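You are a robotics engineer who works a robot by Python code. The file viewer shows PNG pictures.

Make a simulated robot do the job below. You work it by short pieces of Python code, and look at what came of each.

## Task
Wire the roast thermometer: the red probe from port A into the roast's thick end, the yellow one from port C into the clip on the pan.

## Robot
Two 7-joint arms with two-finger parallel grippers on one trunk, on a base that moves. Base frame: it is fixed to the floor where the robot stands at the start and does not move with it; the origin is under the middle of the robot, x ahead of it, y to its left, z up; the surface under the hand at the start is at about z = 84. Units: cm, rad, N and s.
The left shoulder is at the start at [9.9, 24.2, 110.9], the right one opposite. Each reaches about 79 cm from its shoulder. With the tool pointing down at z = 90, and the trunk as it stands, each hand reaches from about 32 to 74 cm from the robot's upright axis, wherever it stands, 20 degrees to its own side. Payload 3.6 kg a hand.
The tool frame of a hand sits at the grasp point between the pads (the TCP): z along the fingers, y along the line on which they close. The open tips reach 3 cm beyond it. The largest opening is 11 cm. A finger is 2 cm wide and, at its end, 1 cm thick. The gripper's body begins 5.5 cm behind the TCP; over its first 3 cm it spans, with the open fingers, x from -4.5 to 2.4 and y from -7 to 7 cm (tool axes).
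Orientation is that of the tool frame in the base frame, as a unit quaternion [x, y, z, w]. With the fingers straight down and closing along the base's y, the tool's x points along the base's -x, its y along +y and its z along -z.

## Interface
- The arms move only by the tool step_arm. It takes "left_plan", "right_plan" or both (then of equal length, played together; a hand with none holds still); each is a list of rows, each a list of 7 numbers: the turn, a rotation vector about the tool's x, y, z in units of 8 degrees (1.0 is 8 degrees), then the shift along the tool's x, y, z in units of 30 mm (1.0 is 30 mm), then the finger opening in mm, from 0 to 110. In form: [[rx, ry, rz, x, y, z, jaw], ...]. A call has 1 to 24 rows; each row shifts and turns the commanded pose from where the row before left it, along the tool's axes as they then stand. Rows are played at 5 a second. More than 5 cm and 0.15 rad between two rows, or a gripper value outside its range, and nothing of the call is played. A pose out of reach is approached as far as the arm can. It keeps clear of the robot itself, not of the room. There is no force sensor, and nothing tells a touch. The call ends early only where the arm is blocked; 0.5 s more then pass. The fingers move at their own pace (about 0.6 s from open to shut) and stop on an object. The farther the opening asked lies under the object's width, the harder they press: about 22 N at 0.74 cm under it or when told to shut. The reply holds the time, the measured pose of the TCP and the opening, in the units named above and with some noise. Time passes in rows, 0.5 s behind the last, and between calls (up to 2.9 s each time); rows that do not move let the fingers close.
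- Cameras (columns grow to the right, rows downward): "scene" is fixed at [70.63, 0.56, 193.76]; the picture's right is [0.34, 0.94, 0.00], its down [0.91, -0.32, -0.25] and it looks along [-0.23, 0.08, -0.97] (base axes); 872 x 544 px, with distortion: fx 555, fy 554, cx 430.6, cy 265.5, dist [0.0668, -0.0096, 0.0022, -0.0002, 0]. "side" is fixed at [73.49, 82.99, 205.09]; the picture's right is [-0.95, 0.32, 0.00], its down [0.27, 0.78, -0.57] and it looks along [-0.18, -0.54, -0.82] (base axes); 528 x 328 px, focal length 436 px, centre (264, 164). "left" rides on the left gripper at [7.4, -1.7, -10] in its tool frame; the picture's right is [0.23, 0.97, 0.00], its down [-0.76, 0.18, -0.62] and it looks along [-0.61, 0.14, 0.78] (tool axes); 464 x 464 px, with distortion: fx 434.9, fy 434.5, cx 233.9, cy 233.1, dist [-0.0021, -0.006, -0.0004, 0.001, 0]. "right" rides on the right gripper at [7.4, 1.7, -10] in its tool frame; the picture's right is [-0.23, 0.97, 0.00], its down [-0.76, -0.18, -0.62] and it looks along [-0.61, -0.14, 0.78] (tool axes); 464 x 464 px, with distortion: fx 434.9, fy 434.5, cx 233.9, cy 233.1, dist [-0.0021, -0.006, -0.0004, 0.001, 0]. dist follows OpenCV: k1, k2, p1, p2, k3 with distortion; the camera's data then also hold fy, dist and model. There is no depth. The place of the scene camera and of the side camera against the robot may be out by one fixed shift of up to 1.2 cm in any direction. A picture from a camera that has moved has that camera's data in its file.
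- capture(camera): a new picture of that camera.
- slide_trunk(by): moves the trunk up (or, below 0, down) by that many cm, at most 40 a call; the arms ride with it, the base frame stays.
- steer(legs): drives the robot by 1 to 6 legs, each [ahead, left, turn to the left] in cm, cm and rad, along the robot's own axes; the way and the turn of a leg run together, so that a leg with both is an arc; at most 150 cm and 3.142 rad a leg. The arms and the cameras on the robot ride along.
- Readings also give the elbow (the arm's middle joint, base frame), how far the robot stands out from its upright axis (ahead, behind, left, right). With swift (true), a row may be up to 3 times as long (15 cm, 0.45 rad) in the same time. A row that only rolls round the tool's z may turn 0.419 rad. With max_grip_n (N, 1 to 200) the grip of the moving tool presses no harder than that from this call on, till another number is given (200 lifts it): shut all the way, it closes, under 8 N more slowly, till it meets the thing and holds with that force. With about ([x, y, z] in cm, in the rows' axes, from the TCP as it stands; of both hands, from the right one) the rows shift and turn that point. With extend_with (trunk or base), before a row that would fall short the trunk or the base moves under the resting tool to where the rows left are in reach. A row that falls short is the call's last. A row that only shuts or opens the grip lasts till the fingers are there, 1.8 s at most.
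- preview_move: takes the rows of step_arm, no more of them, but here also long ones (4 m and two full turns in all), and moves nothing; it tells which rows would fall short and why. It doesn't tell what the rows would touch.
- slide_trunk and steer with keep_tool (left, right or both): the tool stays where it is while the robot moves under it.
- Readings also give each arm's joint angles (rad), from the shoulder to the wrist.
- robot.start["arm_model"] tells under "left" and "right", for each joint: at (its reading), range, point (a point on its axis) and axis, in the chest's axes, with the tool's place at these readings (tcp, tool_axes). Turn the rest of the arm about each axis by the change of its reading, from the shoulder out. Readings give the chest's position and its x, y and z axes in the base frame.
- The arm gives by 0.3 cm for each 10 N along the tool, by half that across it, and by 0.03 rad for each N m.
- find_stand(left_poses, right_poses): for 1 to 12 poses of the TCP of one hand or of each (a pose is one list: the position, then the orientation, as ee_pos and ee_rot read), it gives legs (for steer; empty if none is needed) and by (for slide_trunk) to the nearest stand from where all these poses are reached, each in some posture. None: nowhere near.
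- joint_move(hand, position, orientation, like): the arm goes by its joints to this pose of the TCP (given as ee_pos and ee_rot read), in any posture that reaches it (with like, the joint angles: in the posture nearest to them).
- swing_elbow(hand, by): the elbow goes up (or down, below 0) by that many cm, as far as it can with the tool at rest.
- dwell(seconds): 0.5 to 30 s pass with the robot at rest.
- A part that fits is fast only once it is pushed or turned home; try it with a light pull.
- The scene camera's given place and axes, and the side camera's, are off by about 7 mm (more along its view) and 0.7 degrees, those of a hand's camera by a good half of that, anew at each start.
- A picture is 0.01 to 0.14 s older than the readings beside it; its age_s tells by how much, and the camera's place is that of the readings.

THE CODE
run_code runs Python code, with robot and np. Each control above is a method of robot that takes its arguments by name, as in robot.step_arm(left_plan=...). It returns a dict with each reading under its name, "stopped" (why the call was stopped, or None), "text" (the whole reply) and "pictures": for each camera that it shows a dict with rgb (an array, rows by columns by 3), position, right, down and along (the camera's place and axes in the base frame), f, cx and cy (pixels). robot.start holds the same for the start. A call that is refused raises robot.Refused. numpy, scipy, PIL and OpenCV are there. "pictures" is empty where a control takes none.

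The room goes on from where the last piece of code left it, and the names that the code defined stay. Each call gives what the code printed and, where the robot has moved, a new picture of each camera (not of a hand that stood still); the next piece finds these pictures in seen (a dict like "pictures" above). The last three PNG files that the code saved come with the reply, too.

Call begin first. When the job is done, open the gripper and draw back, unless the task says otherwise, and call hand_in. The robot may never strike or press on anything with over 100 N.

Request:
begin()

```text
The code runs in /workdir/runs/start0.
clock: 0.0
left_ee_pos: [40.28, 19.79, 111.53]
left_ee_rot: [-0.001, 1.0, 0.0, -0.001]
left_opening: 11.01
left_joint angles: [2.527, 0.833, -1.765, 2.042, 2.861, -2.059, 1.887]
left_elbow: [27.25, 45.35, 125.87]
right_ee_pos: [40.81, -20.19, 119.54]
right_ee_rot: [0.0, 1.0, 0.0, -0.001]
right_opening: 11.02
right_joint angles: [2.555, 0.764, -1.613, 1.817, -1.822, 2.419, -2.915]
right_elbow: [27.59, -43.85, 128.02]
trunk travel left (down, up): [-22.7, 53.6]
robot x, y, heading: [0.03, -0.18, -0.002]
stands out: [46.1, 27.0, 52.0, 50.2]
chest position: [8.05, 0.08, 111.32]
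chest axes: [[0.9752, 0.0, -0.2214], [0.0, 1.0, 0.0], [0.2214, 0.0, 0.9752]]
at 0 s; pictures: scene, right, left, side
```

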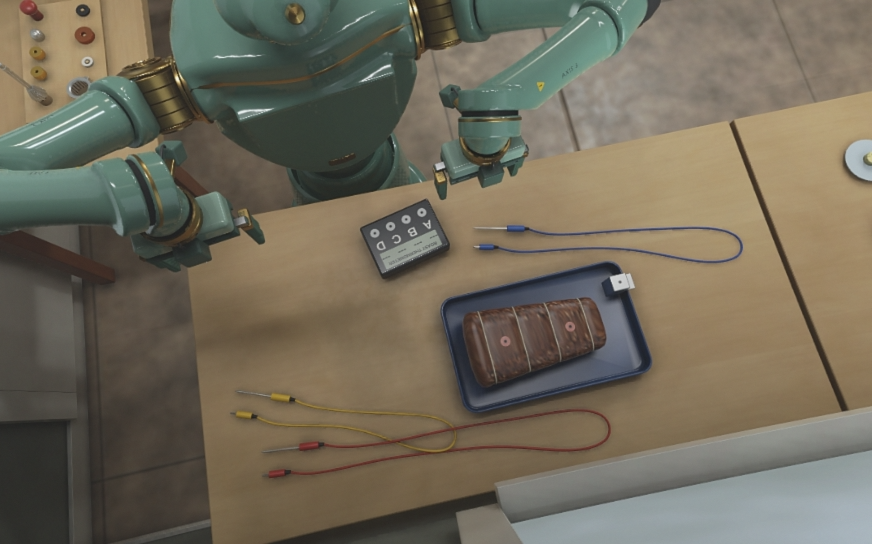

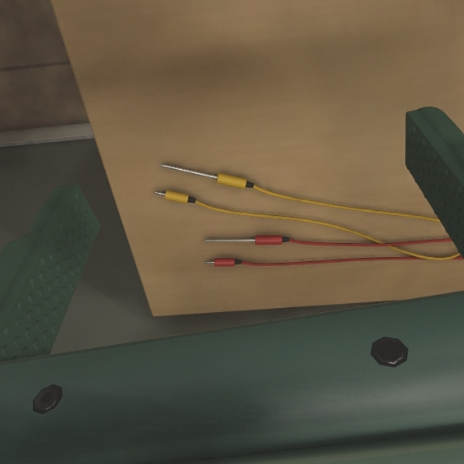

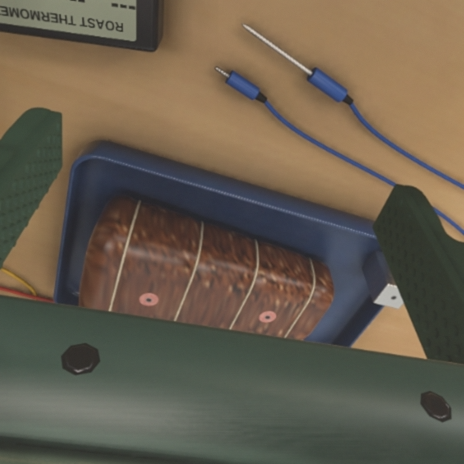

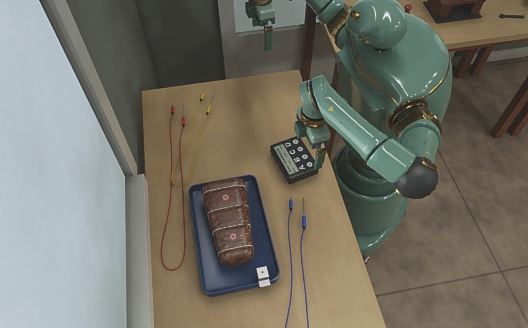

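```python
import numpy as np, cv2
from PIL import Image
from scipy.spatial.transform import Rotation as R
S=robot.start
print(S.keys())
for k,v in S.items():
    if k not in('pictures','text'): print(k,v)
for c,p in S['pictures'].items():
    print(c,{k:(v if k!='rgb' else v.shape) for k,v in p.items()})
def crop(p,x0,y0,x1,y1,s,name):
    im=Image.fromarray(np.asarray(p['rgb']).astype(np.uint8)).crop((x0,y0,x1,y1))
    im=im.resize((int((x1-x0)*s),int((y1-y0)*s)),Image.BICUBIC); im.save(name)
P=S['pictures']
crop(P['scene'],340,180,680,420,3.5,'a.png')
crop(P['scene'],220,360,480,500,4,'b.png')
crop(P['side'],150,80,350,310,4,'c.png')
```

```text
dict_keys(['stopped', 'text', 'clock', 'left_ee_pos', 'left_ee_rot', 'left_opening', 'left_joint angles', 'left_elbow', 'right_ee_pos', 'right_ee_rot', 'right_opening', 'right_joint angles', 'right_elbow', 'trunk travel left (down, up)', 'robot x, y, heading', 'stands out', 'chest position', 'chest axes', 'pictures', 'arm_model'])
stopped None
clock 0.0
left_ee_pos [40.28, 19.79, 111.53]
left_ee_rot [-0.001, 1.0, 0.0, -0.001]
left_opening 11.01
left_joint angles [2.527, 0.833, -1.765, 2.042, 2.861, -2.059, 1.887]
left_elbow [27.25, 45.35, 125.87]
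right_ee_pos [40.81, -20.19, 119.54]
right_ee_rot [0.0, 1.0, 0.0, -0.001]
right_opening 11.02
right_joint angles [2.555, 0.764, -1.613, 1.817, -1.822, 2.419, -2.915]
right_elbow [27.59, -43.85, 128.02]
trunk travel left (down, up) [-22.7, 53.6]
robot x, y, heading [0.03, -0.18, -0.002]
stands out [46.1, 27.0, 52.0, 50.2]
chest position [8.05, 0.08, 111.32]
chest axes [[0.9752, 0.0, -0.2214], [0.0, 1.0, 0.0], [0.2214, 0.0, 0.9752]]
arm_model {'left': {'at': [2.52724, 0.83287, -1.76366, 2.04256, 2.8599, -2.05931, 1.88722], 'range': [[-1.15192, 2.96706], [-0.40143, 2.56563], [-2.56563, 2.56563], [0.03491, 2.51327], [-2.86234, 2.86234], [-2.86234, 2.86234], [-3.00197, 3.00197]], 'point': [[1.93, 17.37, 0.02], [1.93, 24.17, 0.02], [5.56, 31.1, 5.16], [15.7, 45.33, 18.58], [20.57, 37.86, 22.31], [27.15, 19.76, 25.85], [28.36, 19.76, 20.49]], 'axis': [[0.0, -1.0, 0.0], [-0.8174, 0.0, 0.576], [-0.3875, -0.7399, -0.5499], [0.7206, 0.129, -0.6813], [-0.3361, 0.9244, -0.1805], [-0.9134, 0.2687, 0.3057], [-0.2213, -0.0001, 0.9752]], 'slides': [False, False, False, False, False, False, False], 'tcp': [31.35, 19.76, 7.32], 'tool_axes': [[-0.9752, -0.001, -0.2213], [-0.001, 1.0, -0.0001], [0.2213, 0.0001, -0.9752]]}, 'right': {'at': [2.55551, 0.76533, -1.61321, 1.81741, -1.82212, 2.4192, -2.91418], 'range': [[-1.15192, 2.96706], [-0.40143, 2.56563], [-2.56563, 2.56563], [0.03491, 2.51327], [-2.86234, 2.86234], [-2.86234, 2.86234], [-3.00197, 3.00197]], 'point': [[1.93, -17.37, 0.02], [1.93, -24.17, 0.02], [5.66, -30.66, 5.64], [15.59, -43.68, 20.38], [19.85, -37.13, 26.07], [25.88, -20.14, 33.71], [27.1, -20.14, 28.34]], 'axis': [[0.0, -1.0, 0.0], [0.8334, 0.0, -0.5526], [0.3986, -0.6927, 0.6011], [-0.8164, 0.0306, 0.5766], [0.3079, 0.8678, 0.3899], [-0.0799, 0.8434, -0.5313], [0.2213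, -0.0003, -0.9752]], 'slides': [False, False, False, False, False, False, False], 'tcp': [30.08, -20.14, 15.18], 'tool_axes': [[-0.9752, -0.0004, -0.2213], [-0.0003, 1.0, -0.0004], [0.2213, -0.0003, -0.9752]]}}
scene {'position': array([ 70.63,   0.56, 193.76]), 'right': array([0.3352, 0.9422, 0.    ]), 'down': array([ 0.9129, -0.3248, -0.2471]), 'along': array([-0.2328,  0.0828, -0.969 ]), 'f': 555.0, 'cx': 430.6, 'cy': 265.5, 'fy': 554.0, 'dist': array([ 0.0668, -0.0096,  0.0022, -0.0002,  0.    ]), 'model': 'radial', 'age_s': 0.096, 'rgb': (544, 872, 3)}
right {'position': array([ 33.54, -18.61, 129.54]), 'right': array([ 2.262e-01,  9.741e-01, -3.000e-04]), 'down': array([ 0.7625, -0.1768,  0.6224]), 'along': array([ 0.6061, -0.1409, -0.7827]), 'f': 434.9, 'cx': 233.9, 'cy': 233.1, 'fy': 434.5, 'dist': array([-0.0021, -0.006 , -0.0004,  0.001 ,  0.    ]), 'model': 'radial', 'age_s': 0.027, 'rgb': (464, 464, 3)}
left {'position': array([ 32.85,  18.09, 121.56]), 'right': array([-2.288e-01,  9.734e-01,  6.000e-04]), 'down': array([0.7615, 0.1786, 0.6231]), 'along': array([ 0.6064,  0.143 , -0.7822]), 'f': 434.9, 'cx': 233.9, 'cy': 233.1, 'fy': 434.5, 'dist': array([-0.0021, -0.006 , -0.0004,  0.001 ,  0.    ]), 'model': 'radial', 'age_s': 0.039, 'rgb': (464, 464, 3)}
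side {'position': array([ 73.49,  82.99, 205.09]), 'right': array([-0.9465,  0.3228,  0.    ]), 'down': array([ 0.2656,  0.7788, -0.5682]), 'along': array([-0.1834, -0.5378, -0.8229]), 'f': 435.6, 'cx': 264.0, 'cy': 164.0, 'age_s': 0.095, 'rgb': (328, 528, 3)}
at 0 s; pictures: a.png, b.png, c.png
```

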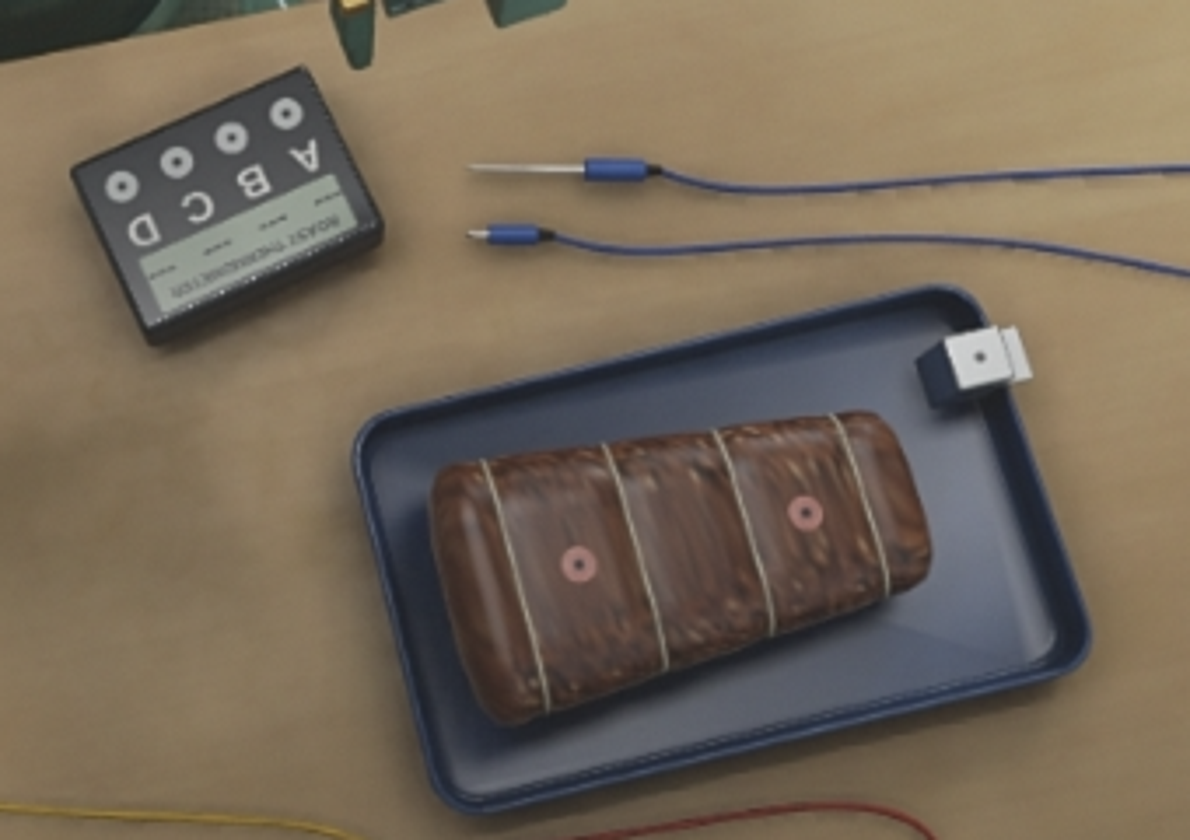

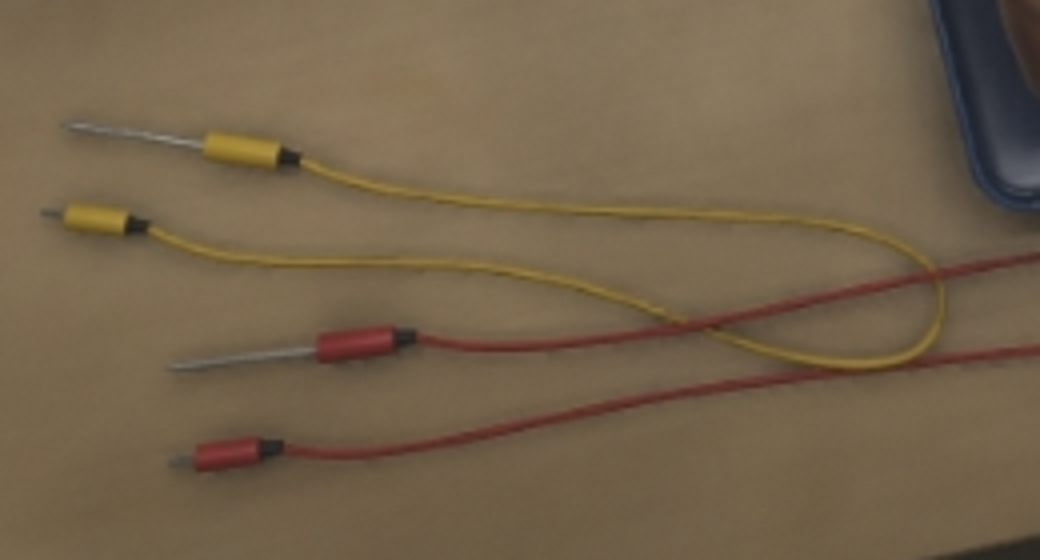

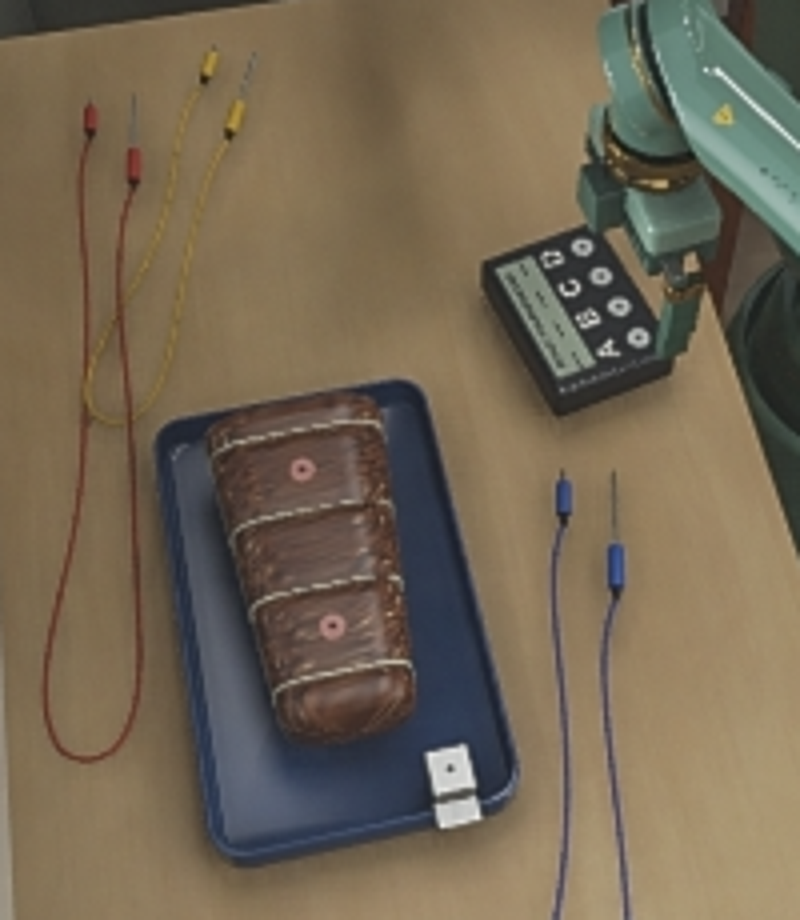

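```python
def Kd(p):
    K=np.array([[p['f'],0,p['cx']],[0,p.get('fy',p['f']),p['cy']],[0,0,1.]])
    d=np.array(p.get('dist',np.zeros(5)),float)
    return K,d
def Rc(p): return np.array([p['right'],p['down'],p['along']],float).T
def ray(p,uv):
    K,d=Kd(p)
    n=cv2.undistortPoints(np.array([[uv]],float),K,d)[0,0]
    v=Rc(p)@np.array([n[0],n[1],1.]); return np.array(p['position'],float),v/np.linalg.norm(v)
def onz(p,uv,z):
    o,v=ray(p,uv); return o+v*(z-o[2])/v[2]
def proj(p,X):
    K,d=Kd(p); X=np.atleast_2d(np.array(X,float))
    Xc=(X-np.array(p['position']))@Rc(p)
    return cv2.projectPoints(Xc,np.zeros(3),np.zeros(3),K,d)[0][:,0].squeeze()
def tri(obs):
    A=np.zeros((3,3));b=np.zeros(3);rs=[]
    for p,uv in obs:
        o,v=ray(p,uv);M=np.eye(3)-np.outer(v,v);A+=M;b+=M@o;rs.append((o,M))
    X=np.linalg.solve(A,b)
    return X,[round(float(np.linalg.norm(M@(X-o))),2) for o,M in rs]
np.set_printoptions(precision=2,suppress=True)
sa=lambda x,y:(340+x/3.5-.5,180+y/3.5-.5)
sb=lambda x,y:(220+x/4-.5,360+y/4-.5)
sc=lambda x,y:(150+x/4-.5,80+y/4-.5)
pts={'A':(sa(286,113),sc(638,337)),'B':(sa(231,137),sc(619,306)),'C':(sa(176,162),sc(600,276)),'D':(sa(121,186),sc(582,246)),
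'thick':(sa(579,564),sc(302,469)),'thin':(sa(805,513),sc(332,626)),'clip':(sa(980,357),sc(450,768)),
'yprobe_tip':(sb(63,126),sc(254,52)),'yprobe':(sb(243,151),sc(236,117)),'yplug':(sb(96,219),sc(209,64)),
'rprobe_tip':(sb(168,369),sc(134,95)),'rprobe':(sb(356,343),sc(134,165)),'rplug':(sb(227,454),sc(90,119)),
'bprobe':(sa(615,169),sc(616,566)),'bplug':(sa(512,235),sc(564,497))}
for k,(a,b) in pts.items(): print(k,*tri([(P['scene'],a),(P['side'],b)]))
print('hand cams')
print(tri([(P['scene'],sa(579,564)),(P['left'],(149,300))]))
print(tri([(P['scene'],sa(805,513)),(P['left'],(267,317))]))
print(tri([(P['scene'],sa(980,357)),(P['left'],(393,297))]))
print(tri([(P['scene'],sa(615,169)),(P['left'],(328,85))]))
print(tri([(P['scene'],sb(243,151)),(P['right'],(232,181))]))
print(tri([(P['scene'],sb(356,343)),(P['right'],(268,240))]))
for uv in [(188,228),(213,543),(497,483),(840,410),(735,121),(430,180),(612,420),(745,245),(462,440)]: print(uv,onz(P['scene'],uv,84))
```

```text
A [33.93 11.52 88.55] [0.28, 0.28]
B [34.21  8.08 88.46] [0.29, 0.29]
C [34.54  4.64 88.36] [0.3, 0.3]
D [34.85  1.24 88.4 ] [0.31, 0.31]
thick [63.71 17.15 92.93] [0.42, 0.42]
thin [65.09 29.5  91.68] [0.39, 0.39]
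clip [60.4  41.86 90.96] [0.36, 0.36]
yprobe_tip [ 54.69 -33.34  84.39] [0.41, 0.41]
yprobe [ 58.6  -25.58  84.77] [0.57, 0.57]
yplug [ 59.28 -32.78  84.85] [0.53, 0.53]
rprobe_tip [ 66.84 -31.33  84.77] [0.54, 0.54]
rprobe [ 68.73 -22.91  84.89] [0.54, 0.54]
rplug [ 71.31 -29.72  84.79] [0.53, 0.53]
bprobe [42.57 28.82 85.49] [0.32, 0.32]
bplug [44.18 21.77 85.22] [0.38, 0.38]
hand cams
(array([64.19, 17.16, 93.54]), [0.13, 0.13])
(array([65.51, 29.29, 92.2 ]), [0.04, 0.04])
(array([60.86, 41.53, 91.1 ]), [0.24, 0.24])
(array([43.25, 28.38, 86.81]), [0.07, 0.07])
(array([ 59.35, -24.99,  86.55]), [0.17, 0.17])
(array([ 69.26, -22.52,  86.18]), [0.14, 0.14])
(188, 228) [ 20.04 -34.26  84.  ]
(213, 543) [ 79.09 -43.29  84.  ]
(497, 483) [87.18  7.6  84.  ]
(840, 410) [95.62 72.16 84.  ]
(735, 121) [35.9  82.02 84.  ]
(430, 180) [26.54 16.11 84.  ]
(612, 420) [84.01 32.06 84.  ]
(745, 245) [61.45 71.28 84.  ]
(462, 440) [78.09  4.16 84.  ]
at 0 s; pictures: none, as the robot has not moved
```

```python
import time
ST=dict(robot.start)
def upd(r):
    for k,v in r.items():
        if k not in('pictures','text'): ST[k]=v
    if r.get('stopped'): print('STOPPED',r['stopped'])
    return r
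def pose(h): return np.array(ST[h+'_ee_pos'],float),R.from_quat(ST[h+'_ee_rot'])
def ori(head,pitch):
    # tool z has heading 'head' (deg), is 'pitch' deg off straight down; pitch>0: camera side (tool x) faces up.
    # pitch=0: tool x points along heading
    h=np.radians(head);t=np.radians(pitch)
    f=np.array([np.cos(h),np.sin(h),0]);u=np.array([0,0,1.])
    z=np.sin(t)*f-np.cos(t)*u; x=np.cos(t)*f+np.sin(t)*u
    return R.from_matrix(np.array([x,np.cross(z,x),z]).T)
def rows_to(p0,R0,p1,R1,jaw,step=3.0,ang=0.12,n=None):
    rv=(R0.inv()*R1).as_rotvec()
    if n is None: n=max(1,int(np.ceil(max(np.linalg.norm(p1-p0)/step,np.linalg.norm(rv)/ang))))
    rows=[]
    for i in range(n):
        Ri=R0*R.from_rotvec(rv*i/n)
        rows.append([*(np.degrees(rv/n)/8),*(Ri.inv().apply((p1-p0)/n)/3.0),jaw])
    return [[float(x) for x in r] for r in rows]
def PQ(p,Rr): return [float(x) for x in (*p,*Rr.as_quat())]
def tipTCP(p,Rr,L=2.5): return np.array(p)-Rr.apply([0,0,L])
tests={'pick rplug':([71.3,-29.7,85],ori(77,-30)),'pick rprobe':([68.7,-22.9,85],ori(77,-30)),'pick yplug':([59.3,-32.8,85],ori(77,-30)),
'A90':([34,11.5,91],ori(90,60)),'A60':([34,11.5,91],ori(60,60)),'roast':([64,17,96],ori(60,60)),'roast hi':([64,17,103],ori(60,60)),'clip':([60.6,41.7,94],ori(30,60))}
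for k,(p,Rr) in tests.items():
    r=robot.find_stand(right_poses=[PQ(tipTCP(p,Rr),Rr)])
    print(k,r if not isinstance(r,dict) else r['text'])
```

```text
pick rplug legs: [[7.5, 0.0, 0.0], [0.0, 0.0, 0.524]]
by: 0.0
pick rprobe legs: [[7.5, 7.5, 0.0], [0.0, 0.0, 0.262]]
by: 0.0
pick yplug legs: []
by: -10.0
A90 legs: []
by: 0.0
A60 legs: []
by: 10.0
roast legs: []
by: -10.0
roast hi legs: [[0.0, 7.5, 0.0]]
by: 0.0
clip legs: [[7.5, 22.5, 0.0]]
by: 0.0
at 0 s; pictures: scene, side
```

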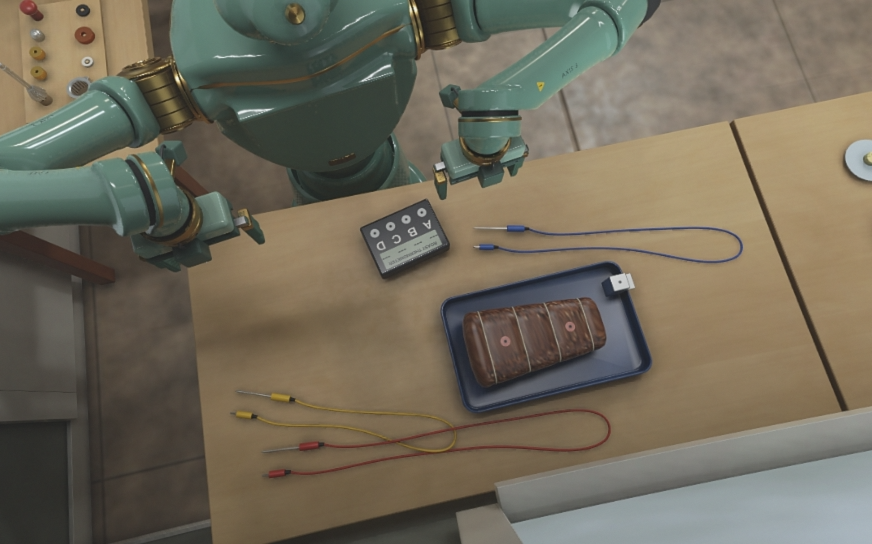

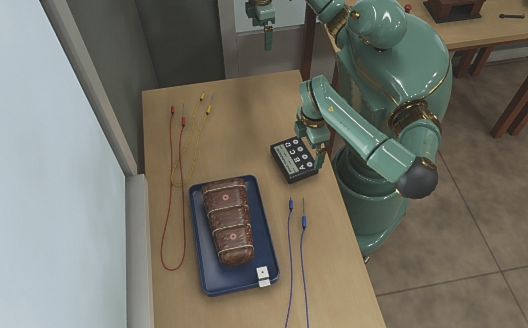

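```python
from scipy.optimize import least_squares
AM=robot.start['arm_model']
def chest(): return np.array(ST['chest position'],float),np.array(ST['chest axes'],float).T
def fk(h,q,ch=None,full=False):
    m=AM[h]; c,C=ch if ch is not None else chest()
    Rm=np.eye(3);t=np.zeros(3);pts=[]
    for i in range(7):
        a=np.array(m['axis'][i]);a=a/np.linalg.norm(a);p=np.array(m['point'][i])
        pts.append(c+C@(Rm@p+t))
        Ri=R.from_rotvec(a*(q[i]-m['at'][i])).as_matrix()
        t=t+Rm@(p-Ri@p);Rm=Rm@Ri
    p=c+C@(Rm@np.array(m['tcp'])+t);Rr=R.from_matrix(C@Rm@np.array(m['tool_axes']).T)
    return (p,Rr,np.array(pts)) if full else (p,Rr)
def ik(h,p,Rr,q0,ch=None,w=0.3):
    rg=np.array(AM[h]['range']);lo=rg[:,0]+0.03;hi=rg[:,1]-0.03
    q0=np.clip(q0,lo+1e-3,hi-1e-3)
    def f(q):
        a,b=fk(h,q,ch); return np.r_[a-p,30*(b*Rr.inv()).as_rotvec(),w*0.1*(q-q0)]
    s=least_squares(f,q0,bounds=(lo,hi),max_nfev=60)
    return s.x,np.linalg.norm(s.fun[:6])
print(fk('right',ST['right_joint angles'],full=True))
rng=np.random.default_rng(0)
def sols(h,p,Rr,ch=None,n=14):
    rg=np.array(AM[h]['range']);out=[]
    for i in range(n):
        q0=np.array(ST[h+'_joint angles']) if i==0 else np.r_[np.array(ST[h+'_joint angles'])[:4]+rng.normal(0,.4,4),rng.uniform(rg[4:,0],rg[4:,1])]
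        q,e=ik(h,p,Rr,q0,ch)
        if e<0.2: out.append(q)
    return out
t=time.time()
for k in ['pick yplug','A90','roast']:
    p,Rr=tests[k]
    print(k)
    for q in sols('right',tipTCP(p,Rr),Rr,n=8): print('  ',q,fk('right',q,full=True)[2][3])
print(time.time()-t)
```

```text
(array([ 40.75, -20.02, 119.46]), Rotation.from_matrix(array([[-1., -0., -0.],
                            [-0.,  1., -0.],
                            [ 0., -0., -1.]])), array([[  9.94, -17.29, 110.91],
       [  9.94, -24.09, 110.91],
       [ 14.83, -30.57, 115.57],
       [ 27.79, -43.57, 127.75],
       [ 33.2 , -37.01, 132.35],
       [ 40.76, -20.01, 138.46],
       [ 40.76, -20.01, 132.95]]))
pick yplug
   [ 1.79  0.54 -1.81  1.23 -2.58  2.19 -1.42] [ 38.1  -37.8  110.03]
   [ 1.77  0.55 -1.79  1.23 -2.61  2.21 -1.44] [ 38.06 -37.86 109.7 ]
   [ 1.71  0.55 -1.67  1.23  2.07 -2.3  -2.97] [ 37.86 -38.05 108.27]
   [ 2.08  0.39 -2.4   1.24 -1.9   1.72 -1.17] [ 38.97 -34.13 117.09]
   [ 2.11  0.35 -2.49  1.24 -1.79  1.65 -1.16] [ 39.07 -33.1  118.09]
   [ 2.    0.45 -2.22  1.24 -2.11  1.86 -1.23] [ 38.74 -35.72 115.06]
A90
   [ 0.98  0.39 -1.14  2.26 -2.47  1.17 -0.33] [ 31.3  -33.43  89.98]
   [ 1.47  0.48 -1.61  2.26  1.08 -0.7  -2.58] [ 37.44 -35.86 101.58]
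   [ 1.62  0.46 -1.75  2.26 -2.49  0.57  0.42] [ 38.57 -35.49 105.26]
   [ 1.68  0.45 -1.81  2.26 -2.54  0.52  0.52] [ 38.95 -35.19 106.81]
   [ 1.87  0.39 -1.99  2.26 -2.83  0.39  1.  ] [ 39.79 -33.54 112.06]
   [ 2.16  0.22 -2.26  2.26  2.57  0.41  2.06] [ 39.49 -28.69 120.25]
roast
   [ 1.4   0.04 -1.1   1.29 -2.39  0.94 -0.2 ] [ 39.3  -22.71 100.06]
   [ 1.96  0.06 -1.97  1.29 -1.78  0.26  0.41] [ 40.98 -23.21 115.09]
   [ 1.97  0.05 -1.99  1.29  1.49 -0.25 -2.6 ] [ 40.94 -23.11 115.31]
   [ 2.14 -0.05 -2.27  1.29  2.83  0.    2.49] [ 39.76 -20.26 119.72]
   [ 1.64  0.11 -1.49  1.29  1.37 -0.65 -2.73] [ 40.95 -24.6  106.49]
   [ 2.03  0.02 -2.09  1.29 -1.71  0.16  0.49] [ 40.63 -22.27 116.96]
   [ 1.83  0.1  -1.77  1.29  1.44 -0.42 -2.65] [ 41.26 -24.3  111.61]
   [ 2.14 -0.05 -2.27  1.29  2.83  0.    2.49] [ 39.76 -20.26 119.72]
4.024969100952148
at 0 s; pictures: none, as the robot has not moved
```

```python
JAW={'left':110,'right':110}
def prev(h,p,Rr,**kw):
    p0,R0=pose(h); rows=rows_to(p0,R0,np.array(p,float),Rr,JAW[h],step=4.5,ang=0.14)
    if len(rows)>24: rows=rows_to(p0,R0,np.array(p,float),Rr,JAW[h],n=24)
    r=robot.preview_move(**{h+'_plan':rows}); print(r['text'])
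def go(h,p,Rr=None,jaw=None,step=3.0,ang=0.12,verbose=True,**kw):
    p0,R0=pose(h); p=np.array(p,float)
    if Rr is None: Rr=R0
    if jaw is not None: JAW[h]=jaw
    rows=rows_to(p0,R0,p,Rr,JAW[h],step,ang)
    for i in range(0,len(rows),24):
        r=upd(robot.step_arm(**{h+'_plan':rows[i:i+24]},**kw))
        if r.get('stopped'): break
    a,b=pose(h)
    if verbose: print(h,'at',a,'err',a-p,'rot err',np.degrees((b*Rr.inv()).as_rotvec()),'open',ST[h+'_opening'],'q',np.array(ST[h+'_joint angles']))
    return r
prev('left',[36,36,112],ori(75,-20))
prev('left',[40,36,112],ori(60,-20))
```

```text
left hand would fall short: row 8, 9, 10, 11, 12, 13, 14 (row 8: joint 1, 5 at its end (1 is at the shoulder); short by 0.7 cm and 0.07 rad; another posture of the arm reaches the last pose; with extend_with the robot looks for a place from which the rows are in reach)
left hand would fall short: row 8, 9, 10, 11, 12, 13, 14, 15, 16 (row 8: joint 5 at its end (1 is at the shoulder); short by 0.4 cm and 0.07 rad; another posture of the arm reaches the last pose; with extend_with the robot looks for a place from which the rows are in reach)
at 0 s; pictures: scene, side
```

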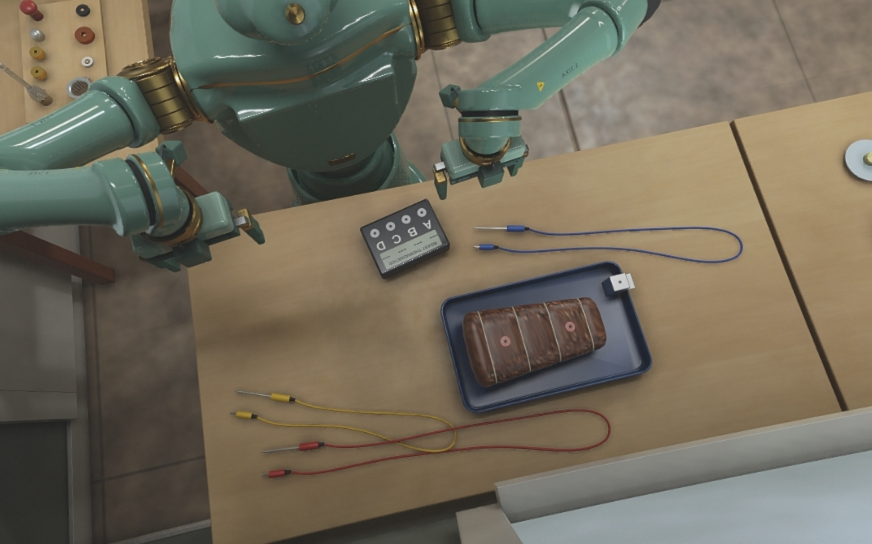

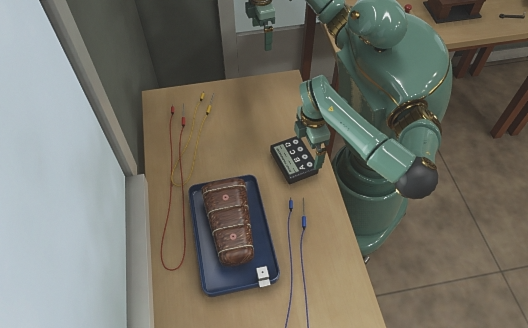

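```python
def showsols(h,p,Rr,ch=None,n=12):
    ss=sols(h,np.array(p,float),Rr,ch,n)
    for q in ss: print('  ',q,'elbow',fk(h,q,ch,full=True)[2][3])
    return ss
print('view body');s=showsols('left',[38,36,112],ori(65,-20))
print('view port from left');s=showsols('left',[34,24,97],ori(90,-10))
print('view port from left, cam up');s=showsols('left',[34,24,97],ori(-90,90))
print('view port from left, cam up');s=showsols('left',[42,24,97],ori(-120,80))
```

```text
view body
   [ 1.89  1.31 -1.04  1.88 -2.83 -2.81  0.08] elbow [ 20.12  53.78 113.39]
   [ 1.89  1.31 -1.04  1.88 -2.83 -2.81  0.08] elbow [ 20.12  53.78 113.39]
   [ 2.44  1.34 -1.68  1.88 -1.88  2.51  0.88] elbow [ 18.05  53.98 116.59]
   [ 2.36  1.34 -1.59  1.88 -1.91  2.54  0.87] elbow [ 18.29  53.99 116.19]
   [ 2.87  1.3  -2.19  1.88 -1.7   2.34  0.93] elbow [ 16.46  53.69 119.44]
   [ 2.94  1.29 -2.27  1.88 -1.66  2.3   0.93] elbow [ 16.16  53.58 120.03]
   [ 1.87  1.31 -1.02  1.88 -2.82 -2.83  0.11] elbow [ 20.22  53.76 113.27]
view port from left
view port from left, cam up
   [ 1.55  1.61 -1.84  2.16 -0.34  1.2  -2.41] elbow [ 11.25  55.54 109.77]
   [ 2.01  1.62 -2.29  2.16 -0.37  1.2  -2.38] elbow [ 10.91  55.52 109.15]
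   [ 2.27  1.64 -2.54  2.16 -0.4   1.2  -2.35] elbow [ 10.58  55.49 108.53]
   [ 1.97  1.62 -2.25  2.16 -0.37  1.2  -2.38] elbow [ 10.94  55.52 109.22]
   [ 2.27  1.64 -2.54  2.16 -0.4   1.2  -2.35] elbow [ 10.58  55.49 108.53]
   [ 2.04  1.62 -2.31  2.16 -0.37  1.2  -2.38] elbow [ 10.88  55.52 109.11]
view port from left, cam up
   [ 2.07  1.03 -2.32  1.62 -0.6   1.82 -2.65] elbow [ 27.73  49.86 113.95]
   [ 2.01  1.05 -2.22  1.62 -0.64  1.82 -2.6 ] elbow [ 27.33  50.24 112.93]
   [ 1.95  1.07 -2.14  1.62 -0.68  1.83 -2.57] elbow [ 27.01  50.5  112.07]
   [ 1.97  1.07 -2.16  1.62 -0.67  1.83 -2.58] elbow [ 27.11  50.42 112.36]
   [ 2.01  1.05 -2.22  1.62 -0.64  1.82 -2.6 ] elbow [ 27.32  50.24 112.92]
   [ 1.2   1.09 -1.1   1.62 -1.09  1.97 -2.28] elbow [ 24.5   50.73 102.62]
at 0 s; pictures: none, as the robot has not moved
```

```python
def jm(h,p,Rr,like=None):
    kw={} if like is None else {'like':[float(x) for x in like]}
    r=upd(robot.joint_move(hand=h,position=[float(x) for x in p],orientation=[float(x) for x in Rr.as_quat()],**kw))
    a,b=pose(h); print(h,'at',a,'err',a-np.array(p),'rot err',np.degrees((b*Rr.inv()).as_rotvec()),'q',np.array(ST[h+'_joint angles']),'chest',ST['chest position'])
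    return r
r=jm('left',[38,36,112],ori(65,-20),[2.44,1.34,-1.68,1.88,-1.88,2.51,0.88])
print(r['text'])
```

```text
left at [ 38.08  36.   111.97] err [ 0.08  0.   -0.03] rot err [-0.21  0.25  0.26] q [ 2.43  1.34 -1.67  1.87 -1.89  2.52  0.88] chest [8.06, 0.09, 111.27]
clock: 5.8
left_ee_pos: [38.08, 36.0, 111.97]
left_ee_rot: [0.829, 0.531, -0.149, 0.094]
left_opening: 11.01
left_joint angles: [2.428, 1.344, -1.667, 1.871, -1.887, 2.52, 0.88]
left_elbow: [17.91, 53.95, 116.83]
right_ee_pos: [40.79, -20.15, 119.56]
right_ee_rot: [0.0, 1.0, 0.0, -0.001]
right_opening: 11.02
right_joint angles: [2.557, 0.764, -1.613, 1.815, -1.822, 2.421, -2.915]
right_elbow: [27.79, -43.63, 127.84]
trunk travel left (down, up): [-22.7, 53.6]
robot x, y, heading: [0.03, -0.18, -0.002]
stands out: [46.1, 27.0, 60.4, 50.1]
chest position: [8.06, 0.09, 111.27]
chest axes: [[0.9751, 0.0, -0.2217], [0.0, 1.0, -0.0001], [0.2217, 0.0001, 0.9751]]
at 6 s; pictures: scene, left, side
```

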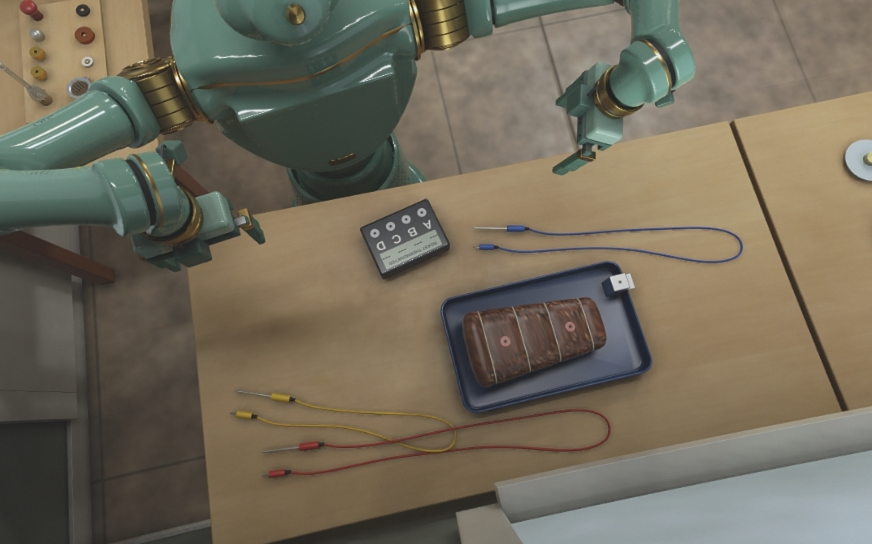

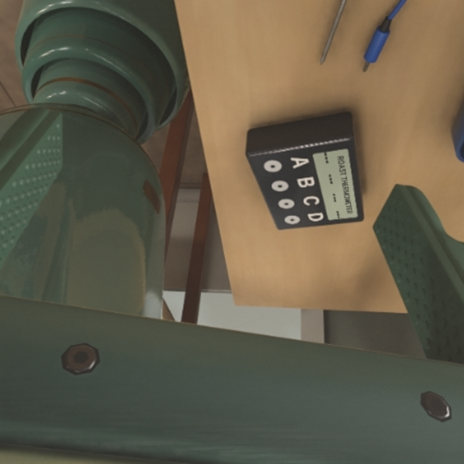

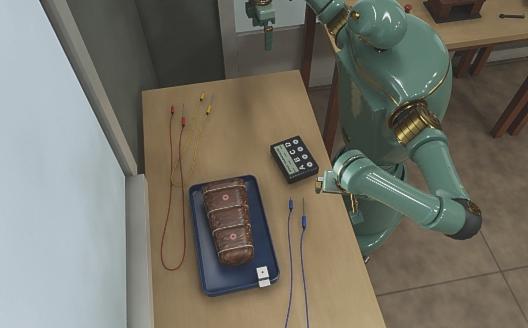

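```python
L1=seen['left'];
print('badge',tri([(seen['scene'],(342,160)),(L1,(151,196))]))
for k,uv in zip('ABCD',[(272,166),(280,186),(286,204),(292,220)]):
    print(k,tri([(seen['scene'],pts[k][0]),(L1,uv)]), tri([(seen['side'],pts[k][1]),(L1,uv)]))
for uv in [(176,0),(200,130),(235,305),(408,313)]: print(onz(L1,uv,84.5))
for uv in [(163,200),(150,160),(140,140),(165,250)]:
    o,v=ray(L1,uv); print(uv,o+v*(0-o[1])/v[1])
Image.fromarray(L1['rgb']).rotate(180).resize((928,928),Image.BICUBIC).save('a.png')
```

```text
badge (array([15.15, -0.09, 82.47]), [0.02, 0.02])
A (array([34.48, 11.5 , 88.81]), [0.16, 0.16]) (array([34.46, 12.43, 89.81]), [0.39, 0.39])
B (array([34.85,  8.07, 88.84]), [0.19, 0.19]) (array([34.83,  9.13, 89.87]), [0.43, 0.43])
C (array([35.17,  4.63, 88.84]), [0.14, 0.14]) (array([35.11,  5.73, 89.8 ]), [0.39, 0.39])
D (array([35.51,  1.25, 88.88]), [0.15, 0.15]) (array([35.41,  2.34, 89.78]), [0.42, 0.42])
[28.92 27.99 84.5 ]
[26.77 13.54 84.5 ]
[ 20.01 -35.58  84.5 ]
[ 54.09 -40.29  84.5 ]
(163, 200) [17.18  0.   83.42]
(150, 160) [13.64  0.   75.55]
(140, 140) [11.02  0.   71.04]
(165, 250) [18.94  0.   91.68]
at 6 s; pictures: a.png
```

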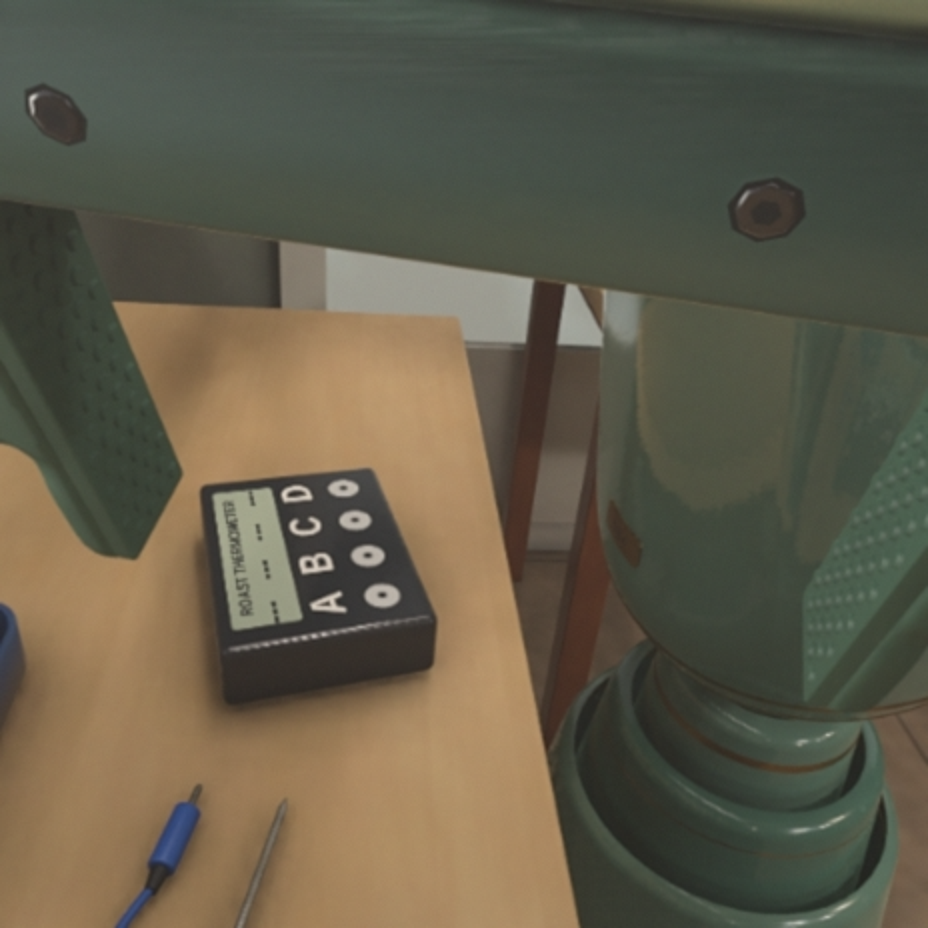

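```python
VIEWS=[]
def snap(cam,tag=''):
    r=upd(robot.capture(camera=cam)); p=dict(r['pictures'][cam]); p['cam']=cam;p['tag']=tag
    for h in('left','right'): p[h+'_pose']=pose(h)
    p['base']=ST['robot x, y, heading']
    VIEWS.append(p); return p
CAMDIR={'right':np.array([-0.606,-0.141,0.783]),'left':np.array([-0.606,0.141,0.783])}
def lookpose(h,T,d,head,pitch):
    Rr=ori(head,pitch); return np.array(T,float)-d*Rr.apply(CAMDIR[h]),Rr
def mont(ps,name,cols=3,s=1):
    ims=[np.asarray(p['rgb'] if isinstance(p,dict) else p) for p in ps]
    H=max(i.shape[0] for i in ims);W=max(i.shape[1] for i in ims)
    rows=(len(ims)+cols-1)//cols;M=np.zeros((rows*H,cols*W,3),np.uint8)
    for k,i in enumerate(ims): M[k//cols*H:k//cols*H+i.shape[0],k%cols*W:k%cols*W+i.shape[1]]=i
    im=Image.fromarray(M)
    if s!=1: im=im.resize((int(M.shape[1]*s),int(M.shape[0]*s)),Image.BICUBIC)
    im.save(name)
TH=[35,6.4,88.8]
ps=[]
for (T,d,hd,pt) in [([40,4,88.8],16,140,10),([36,6.4,88.8],12,100,20),([36,8,88.8],11,90,55)]:
    p,Rr=lookpose('right',T,d,hd,pt); print(p)
    r=go('right',p,Rr)
    if r.get('stopped'): break
    ps.append(snap('right','cal'))
mont(ps,'a.png')
ps.append(snap('left','cal'))
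```

```text
[ 35.8   10.47 102.82]
right at [ 35.56  10.19 102.7 ] err [-0.24 -0.28 -0.12] rot err [-0.09 -0.32 -0.05] open 11.02 q [ 1.99 -0.03 -1.4   1.7  -1.87  1.91 -1.29]
[ 37.04  10.26 100.12]
right at [ 37.19  10.59 100.05] err [ 0.15  0.33 -0.07] rot err [0.28 0.06 0.06] open 11.02 q [ 1.79  0.08 -1.32  1.86 -2.06  1.75 -0.51]
[37.55  4.77 99.2 ]
right at [37.51  4.63 99.37] err [-0.04 -0.14  0.17] rot err [-0.53  0.03  0.11] open 11.02 q [ 1.27  0.49 -1.03  2.27 -2.18  1.31 -0.34]
at 12 s; pictures: scene, right, side, a.png
```

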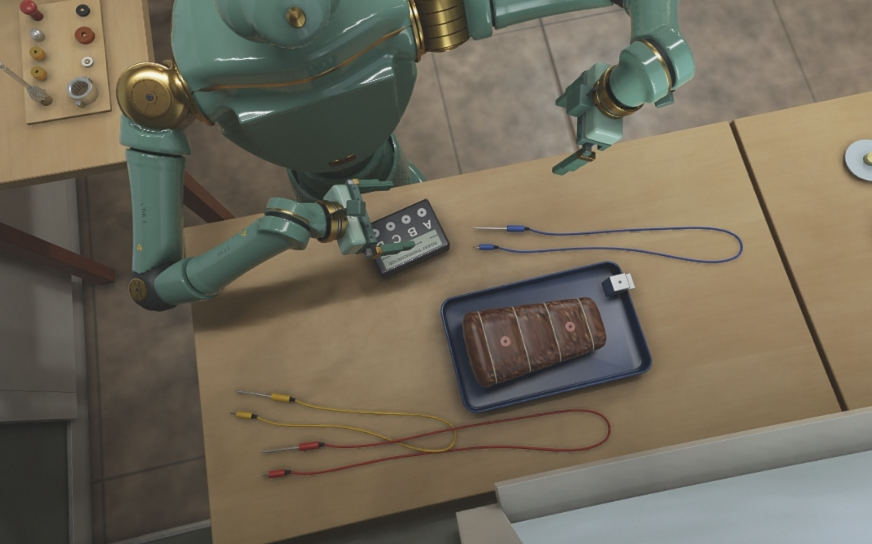

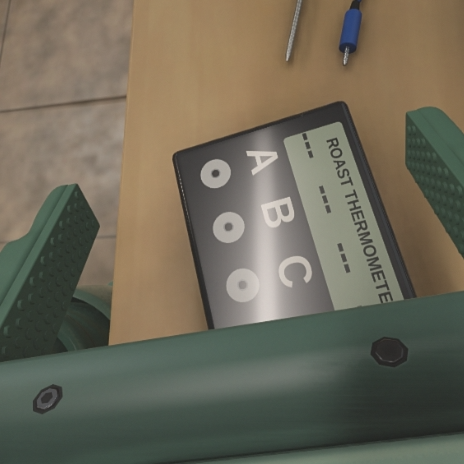

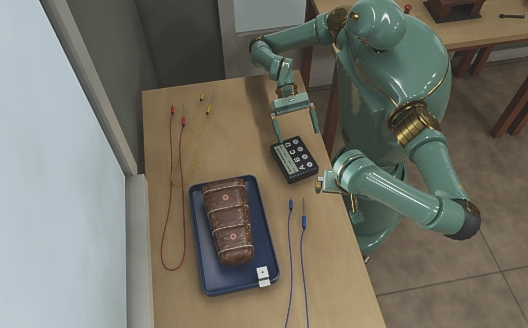

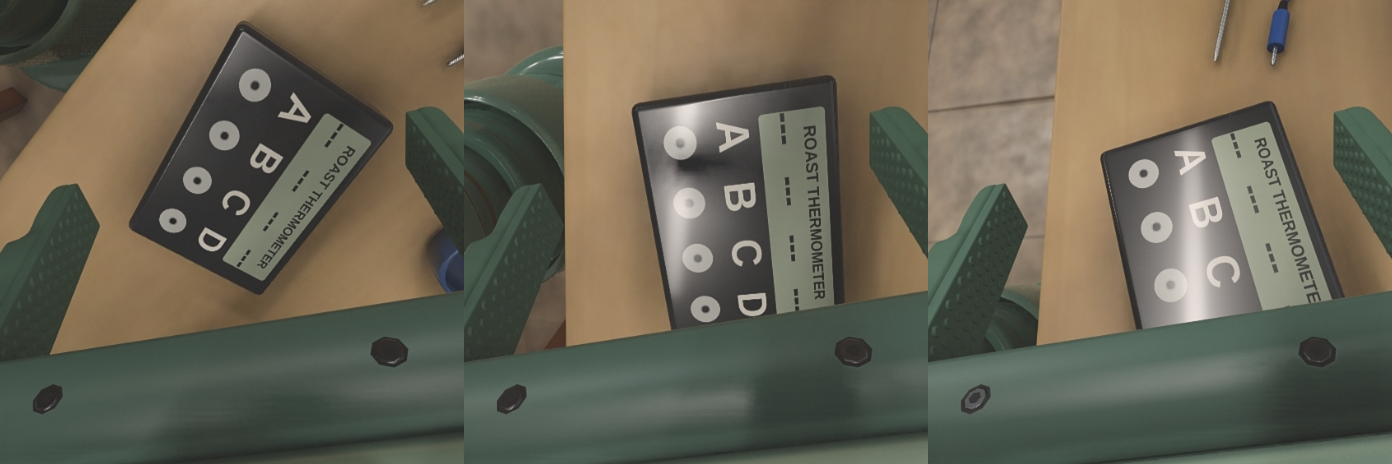

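```python
print([ (v['right_pose'][0]) for v in VIEWS])
for i in range(4):
    upd(robot.dwell(seconds=0.5)); print(ST['clock'],ST['right_ee_pos'],ST['right_ee_rot'],ST['right_elbow'],ST['chest position'])
for i in range(2):
    upd(robot.step_arm(right_plan=[[0,0,0,0,0,0,110]])); print(ST['clock'],ST['right_ee_pos'],ST['right_ee_rot'])
print(ori(90,55).as_quat().round(4).tolist())
for v in VIEWS:
    p,Rr=v[v['cam']+'_pose']; print(Rr.inv().apply(v['position']-p).round(3).tolist(), np.degrees(R.from_matrix(Rr.inv().as_matrix()@Rc(v)).as_rotvec()).round(3).tolist(),v['age_s'],v['position'].tolist(),v['right'].tolist())
```

```text
[array([ 35.56,  10.19, 102.7 ]), array([ 37.19,  10.59, 100.05]), array([37.51,  4.63, 99.37]), array([37.51,  4.63, 99.37])]
12.5 [37.52, 4.65, 99.35] [0.628, 0.63, 0.322, -0.325] [35.47, -36.42, 97.4] [8.07, -0.01, 111.02]
13.0 [37.52, 4.64, 99.35] [0.628, 0.63, 0.322, -0.325] [35.47, -36.42, 97.4] [8.07, -0.01, 111.02]
13.5 [37.52, 4.64, 99.35] [0.628, 0.63, 0.322, -0.325] [35.47, -36.42, 97.4] [8.07, -0.01, 111.02]
14.0 [37.52, 4.64, 99.35] [0.628, 0.63, 0.322, -0.325] [35.47, -36.42, 97.4] [8.07, -0.01, 111.02]
14.3 [37.52, 4.64, 99.35] [0.628, 0.63, 0.322, -0.325]
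14.6 [37.52, 4.64, 99.35] [0.628, 0.63, 0.322, -0.325]
[0.6272, 0.6272, 0.3265, -0.3265]
[7.256, 1.761, -10.149] [-27.146, -34.547, 98.646] 0.046 [32.51, 15.02, 113.93] [0.7969, 0.6028, -0.0395]
[7.303, 1.844, -10.212] [-27.399, -34.719, 98.641] 0.018 [38.43, 14.17, 112.16] [0.996, -0.0383, -0.0808]
[7.252, 1.795, -10.048] [-27.391, -34.53, 98.678] 0.023 [39.32, 0.67, 111.11] [0.9742, -0.1291, -0.1849]
[7.248, -1.855, -10.085] [-32.478, -25.874, 73.786] 0.034 [40.72, 46.14, 118.91] [0.9731, -0.2151, -0.0818]
at 15 s; pictures: scene, side
```

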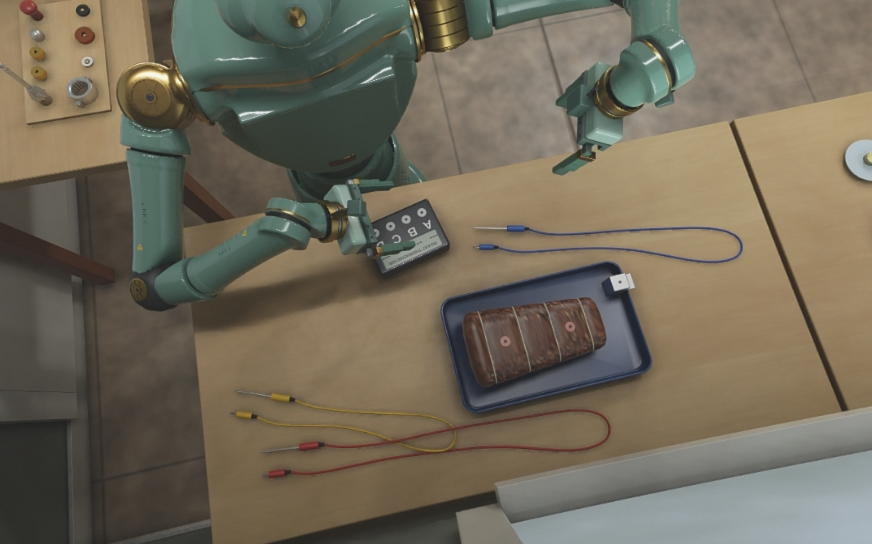

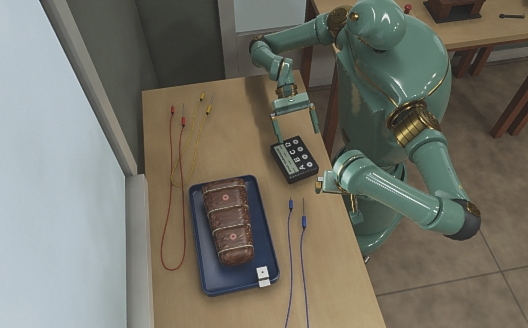

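```python
def settle(t=0.5): return upd(robot.dwell(seconds=t))
r=upd(robot.swing_elbow(hand='right',by=10)); print(ST['right_elbow'],ST['right_joint angles'])
snap('right','cal')
ps=[]
for (T,d,hd,pt) in [([36,7,88.8],14,50,50),([36,7,88.8],18,100,75),([62,18,93],12,45,62),([60,12,93],13,70,50)]:
    p,Rr=lookpose('right',T,d,hd,pt); print(p)
    prev('right',p,Rr)
```

```text
[37.0, -39.61, 106.77] [1.644, 0.607, -1.422, 2.278, -1.958, 0.867, -0.105]
[ 35.62   3.48 102.35]
right hand would fall short: row 5, 6 (row 5: joint 4 at its end (1 is at the shoulder); short by 0.4 cm and 0.052 rad; the last pose is in reach with the trunk moved by 5.0 cm; with extend_with the robot looks for a place from which the rows are in reach)
[ 40.37  -3.19 102.98]
every row is in reach
[ 59.74  13.35 103.83]
every row is in reach
[ 60.79   8.8  105.58]
every row is in reach
at 16 s; pictures: scene, side
```

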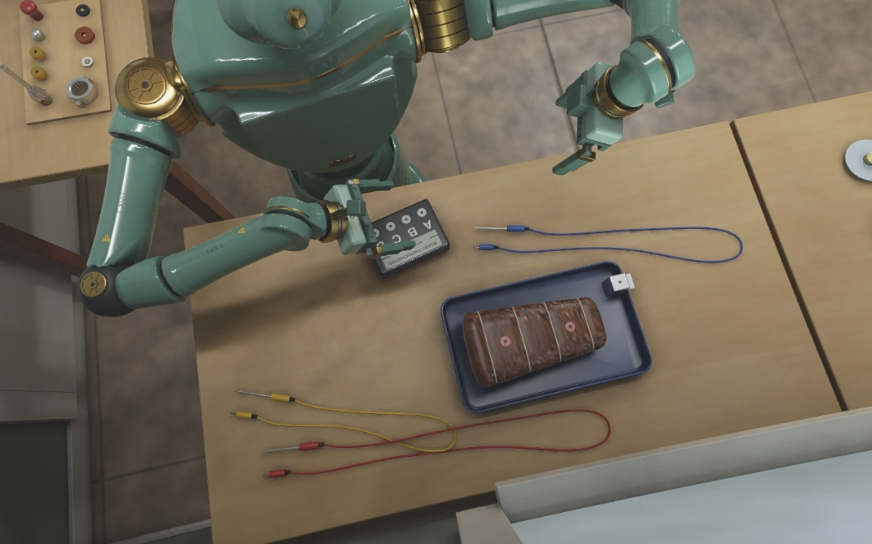

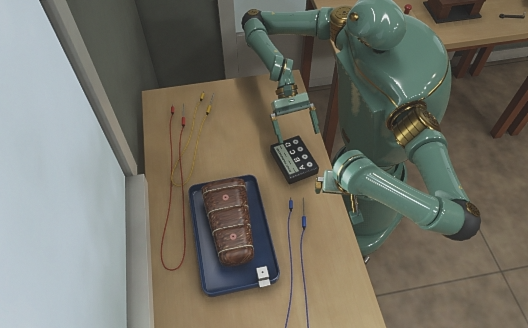

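```python
ps=[]
for (T,d,hd,pt) in [([36,7,88.8],18,100,75),([63,20,93],14,45,65),([64,19,93],13,75,45),([56,10,93],16,20,40)]:
    p,Rr=lookpose('right',T,d,hd,pt); print(p)
    r=go('right',p,Rr)
    if r.get('stopped'): break
    settle(); ps.append(snap('right','cal')); print(ST['right_elbow'])
mont(ps,'a.png',2)
```

```text
[ 40.37  -3.19 102.98]
right at [ 40.38  -3.2  103.  ] err [ 0.01 -0.01  0.02] rot err [-0.12  0.16  0.04] open 11.02 q [ 1.33  0.88 -1.11  2.15 -1.13  0.87 -1.1 ]
[30.64, -46.27, 101.8]
[ 59.91  14.11 105.32]
right at [ 59.88  13.97 105.48] err [-0.03 -0.14  0.16] rot err [ 0.08 -0.22 -0.1 ] open 11.02 q [ 1.73  0.15 -1.4   1.62 -2.73  1.04  0.63]
[41.25, -26.11, 109.0]
[ 65.35  16.95 105.77]
right at [ 65.41  17.09 105.94] err [0.06 0.14 0.17] rot err [-0.23  0.12  0.35] open 11.02 q [ 1.91 -0.28 -1.33  0.45 -1.63  1.31 -1.01]
[38.8, -12.66, 114.72]
[ 56.18   7.67 108.83]
right at [ 56.17   7.54 108.46] err [-0.01 -0.13 -0.37] rot err [ 0.25  0.05 -0.18] open 11.02 q [ 2.2   0.12 -1.63  1.61 -2.26  1.5   0.8 ]
[38.83, -25.05, 122.33]
at 25 s; pictures: scene, right, side, a.png
```

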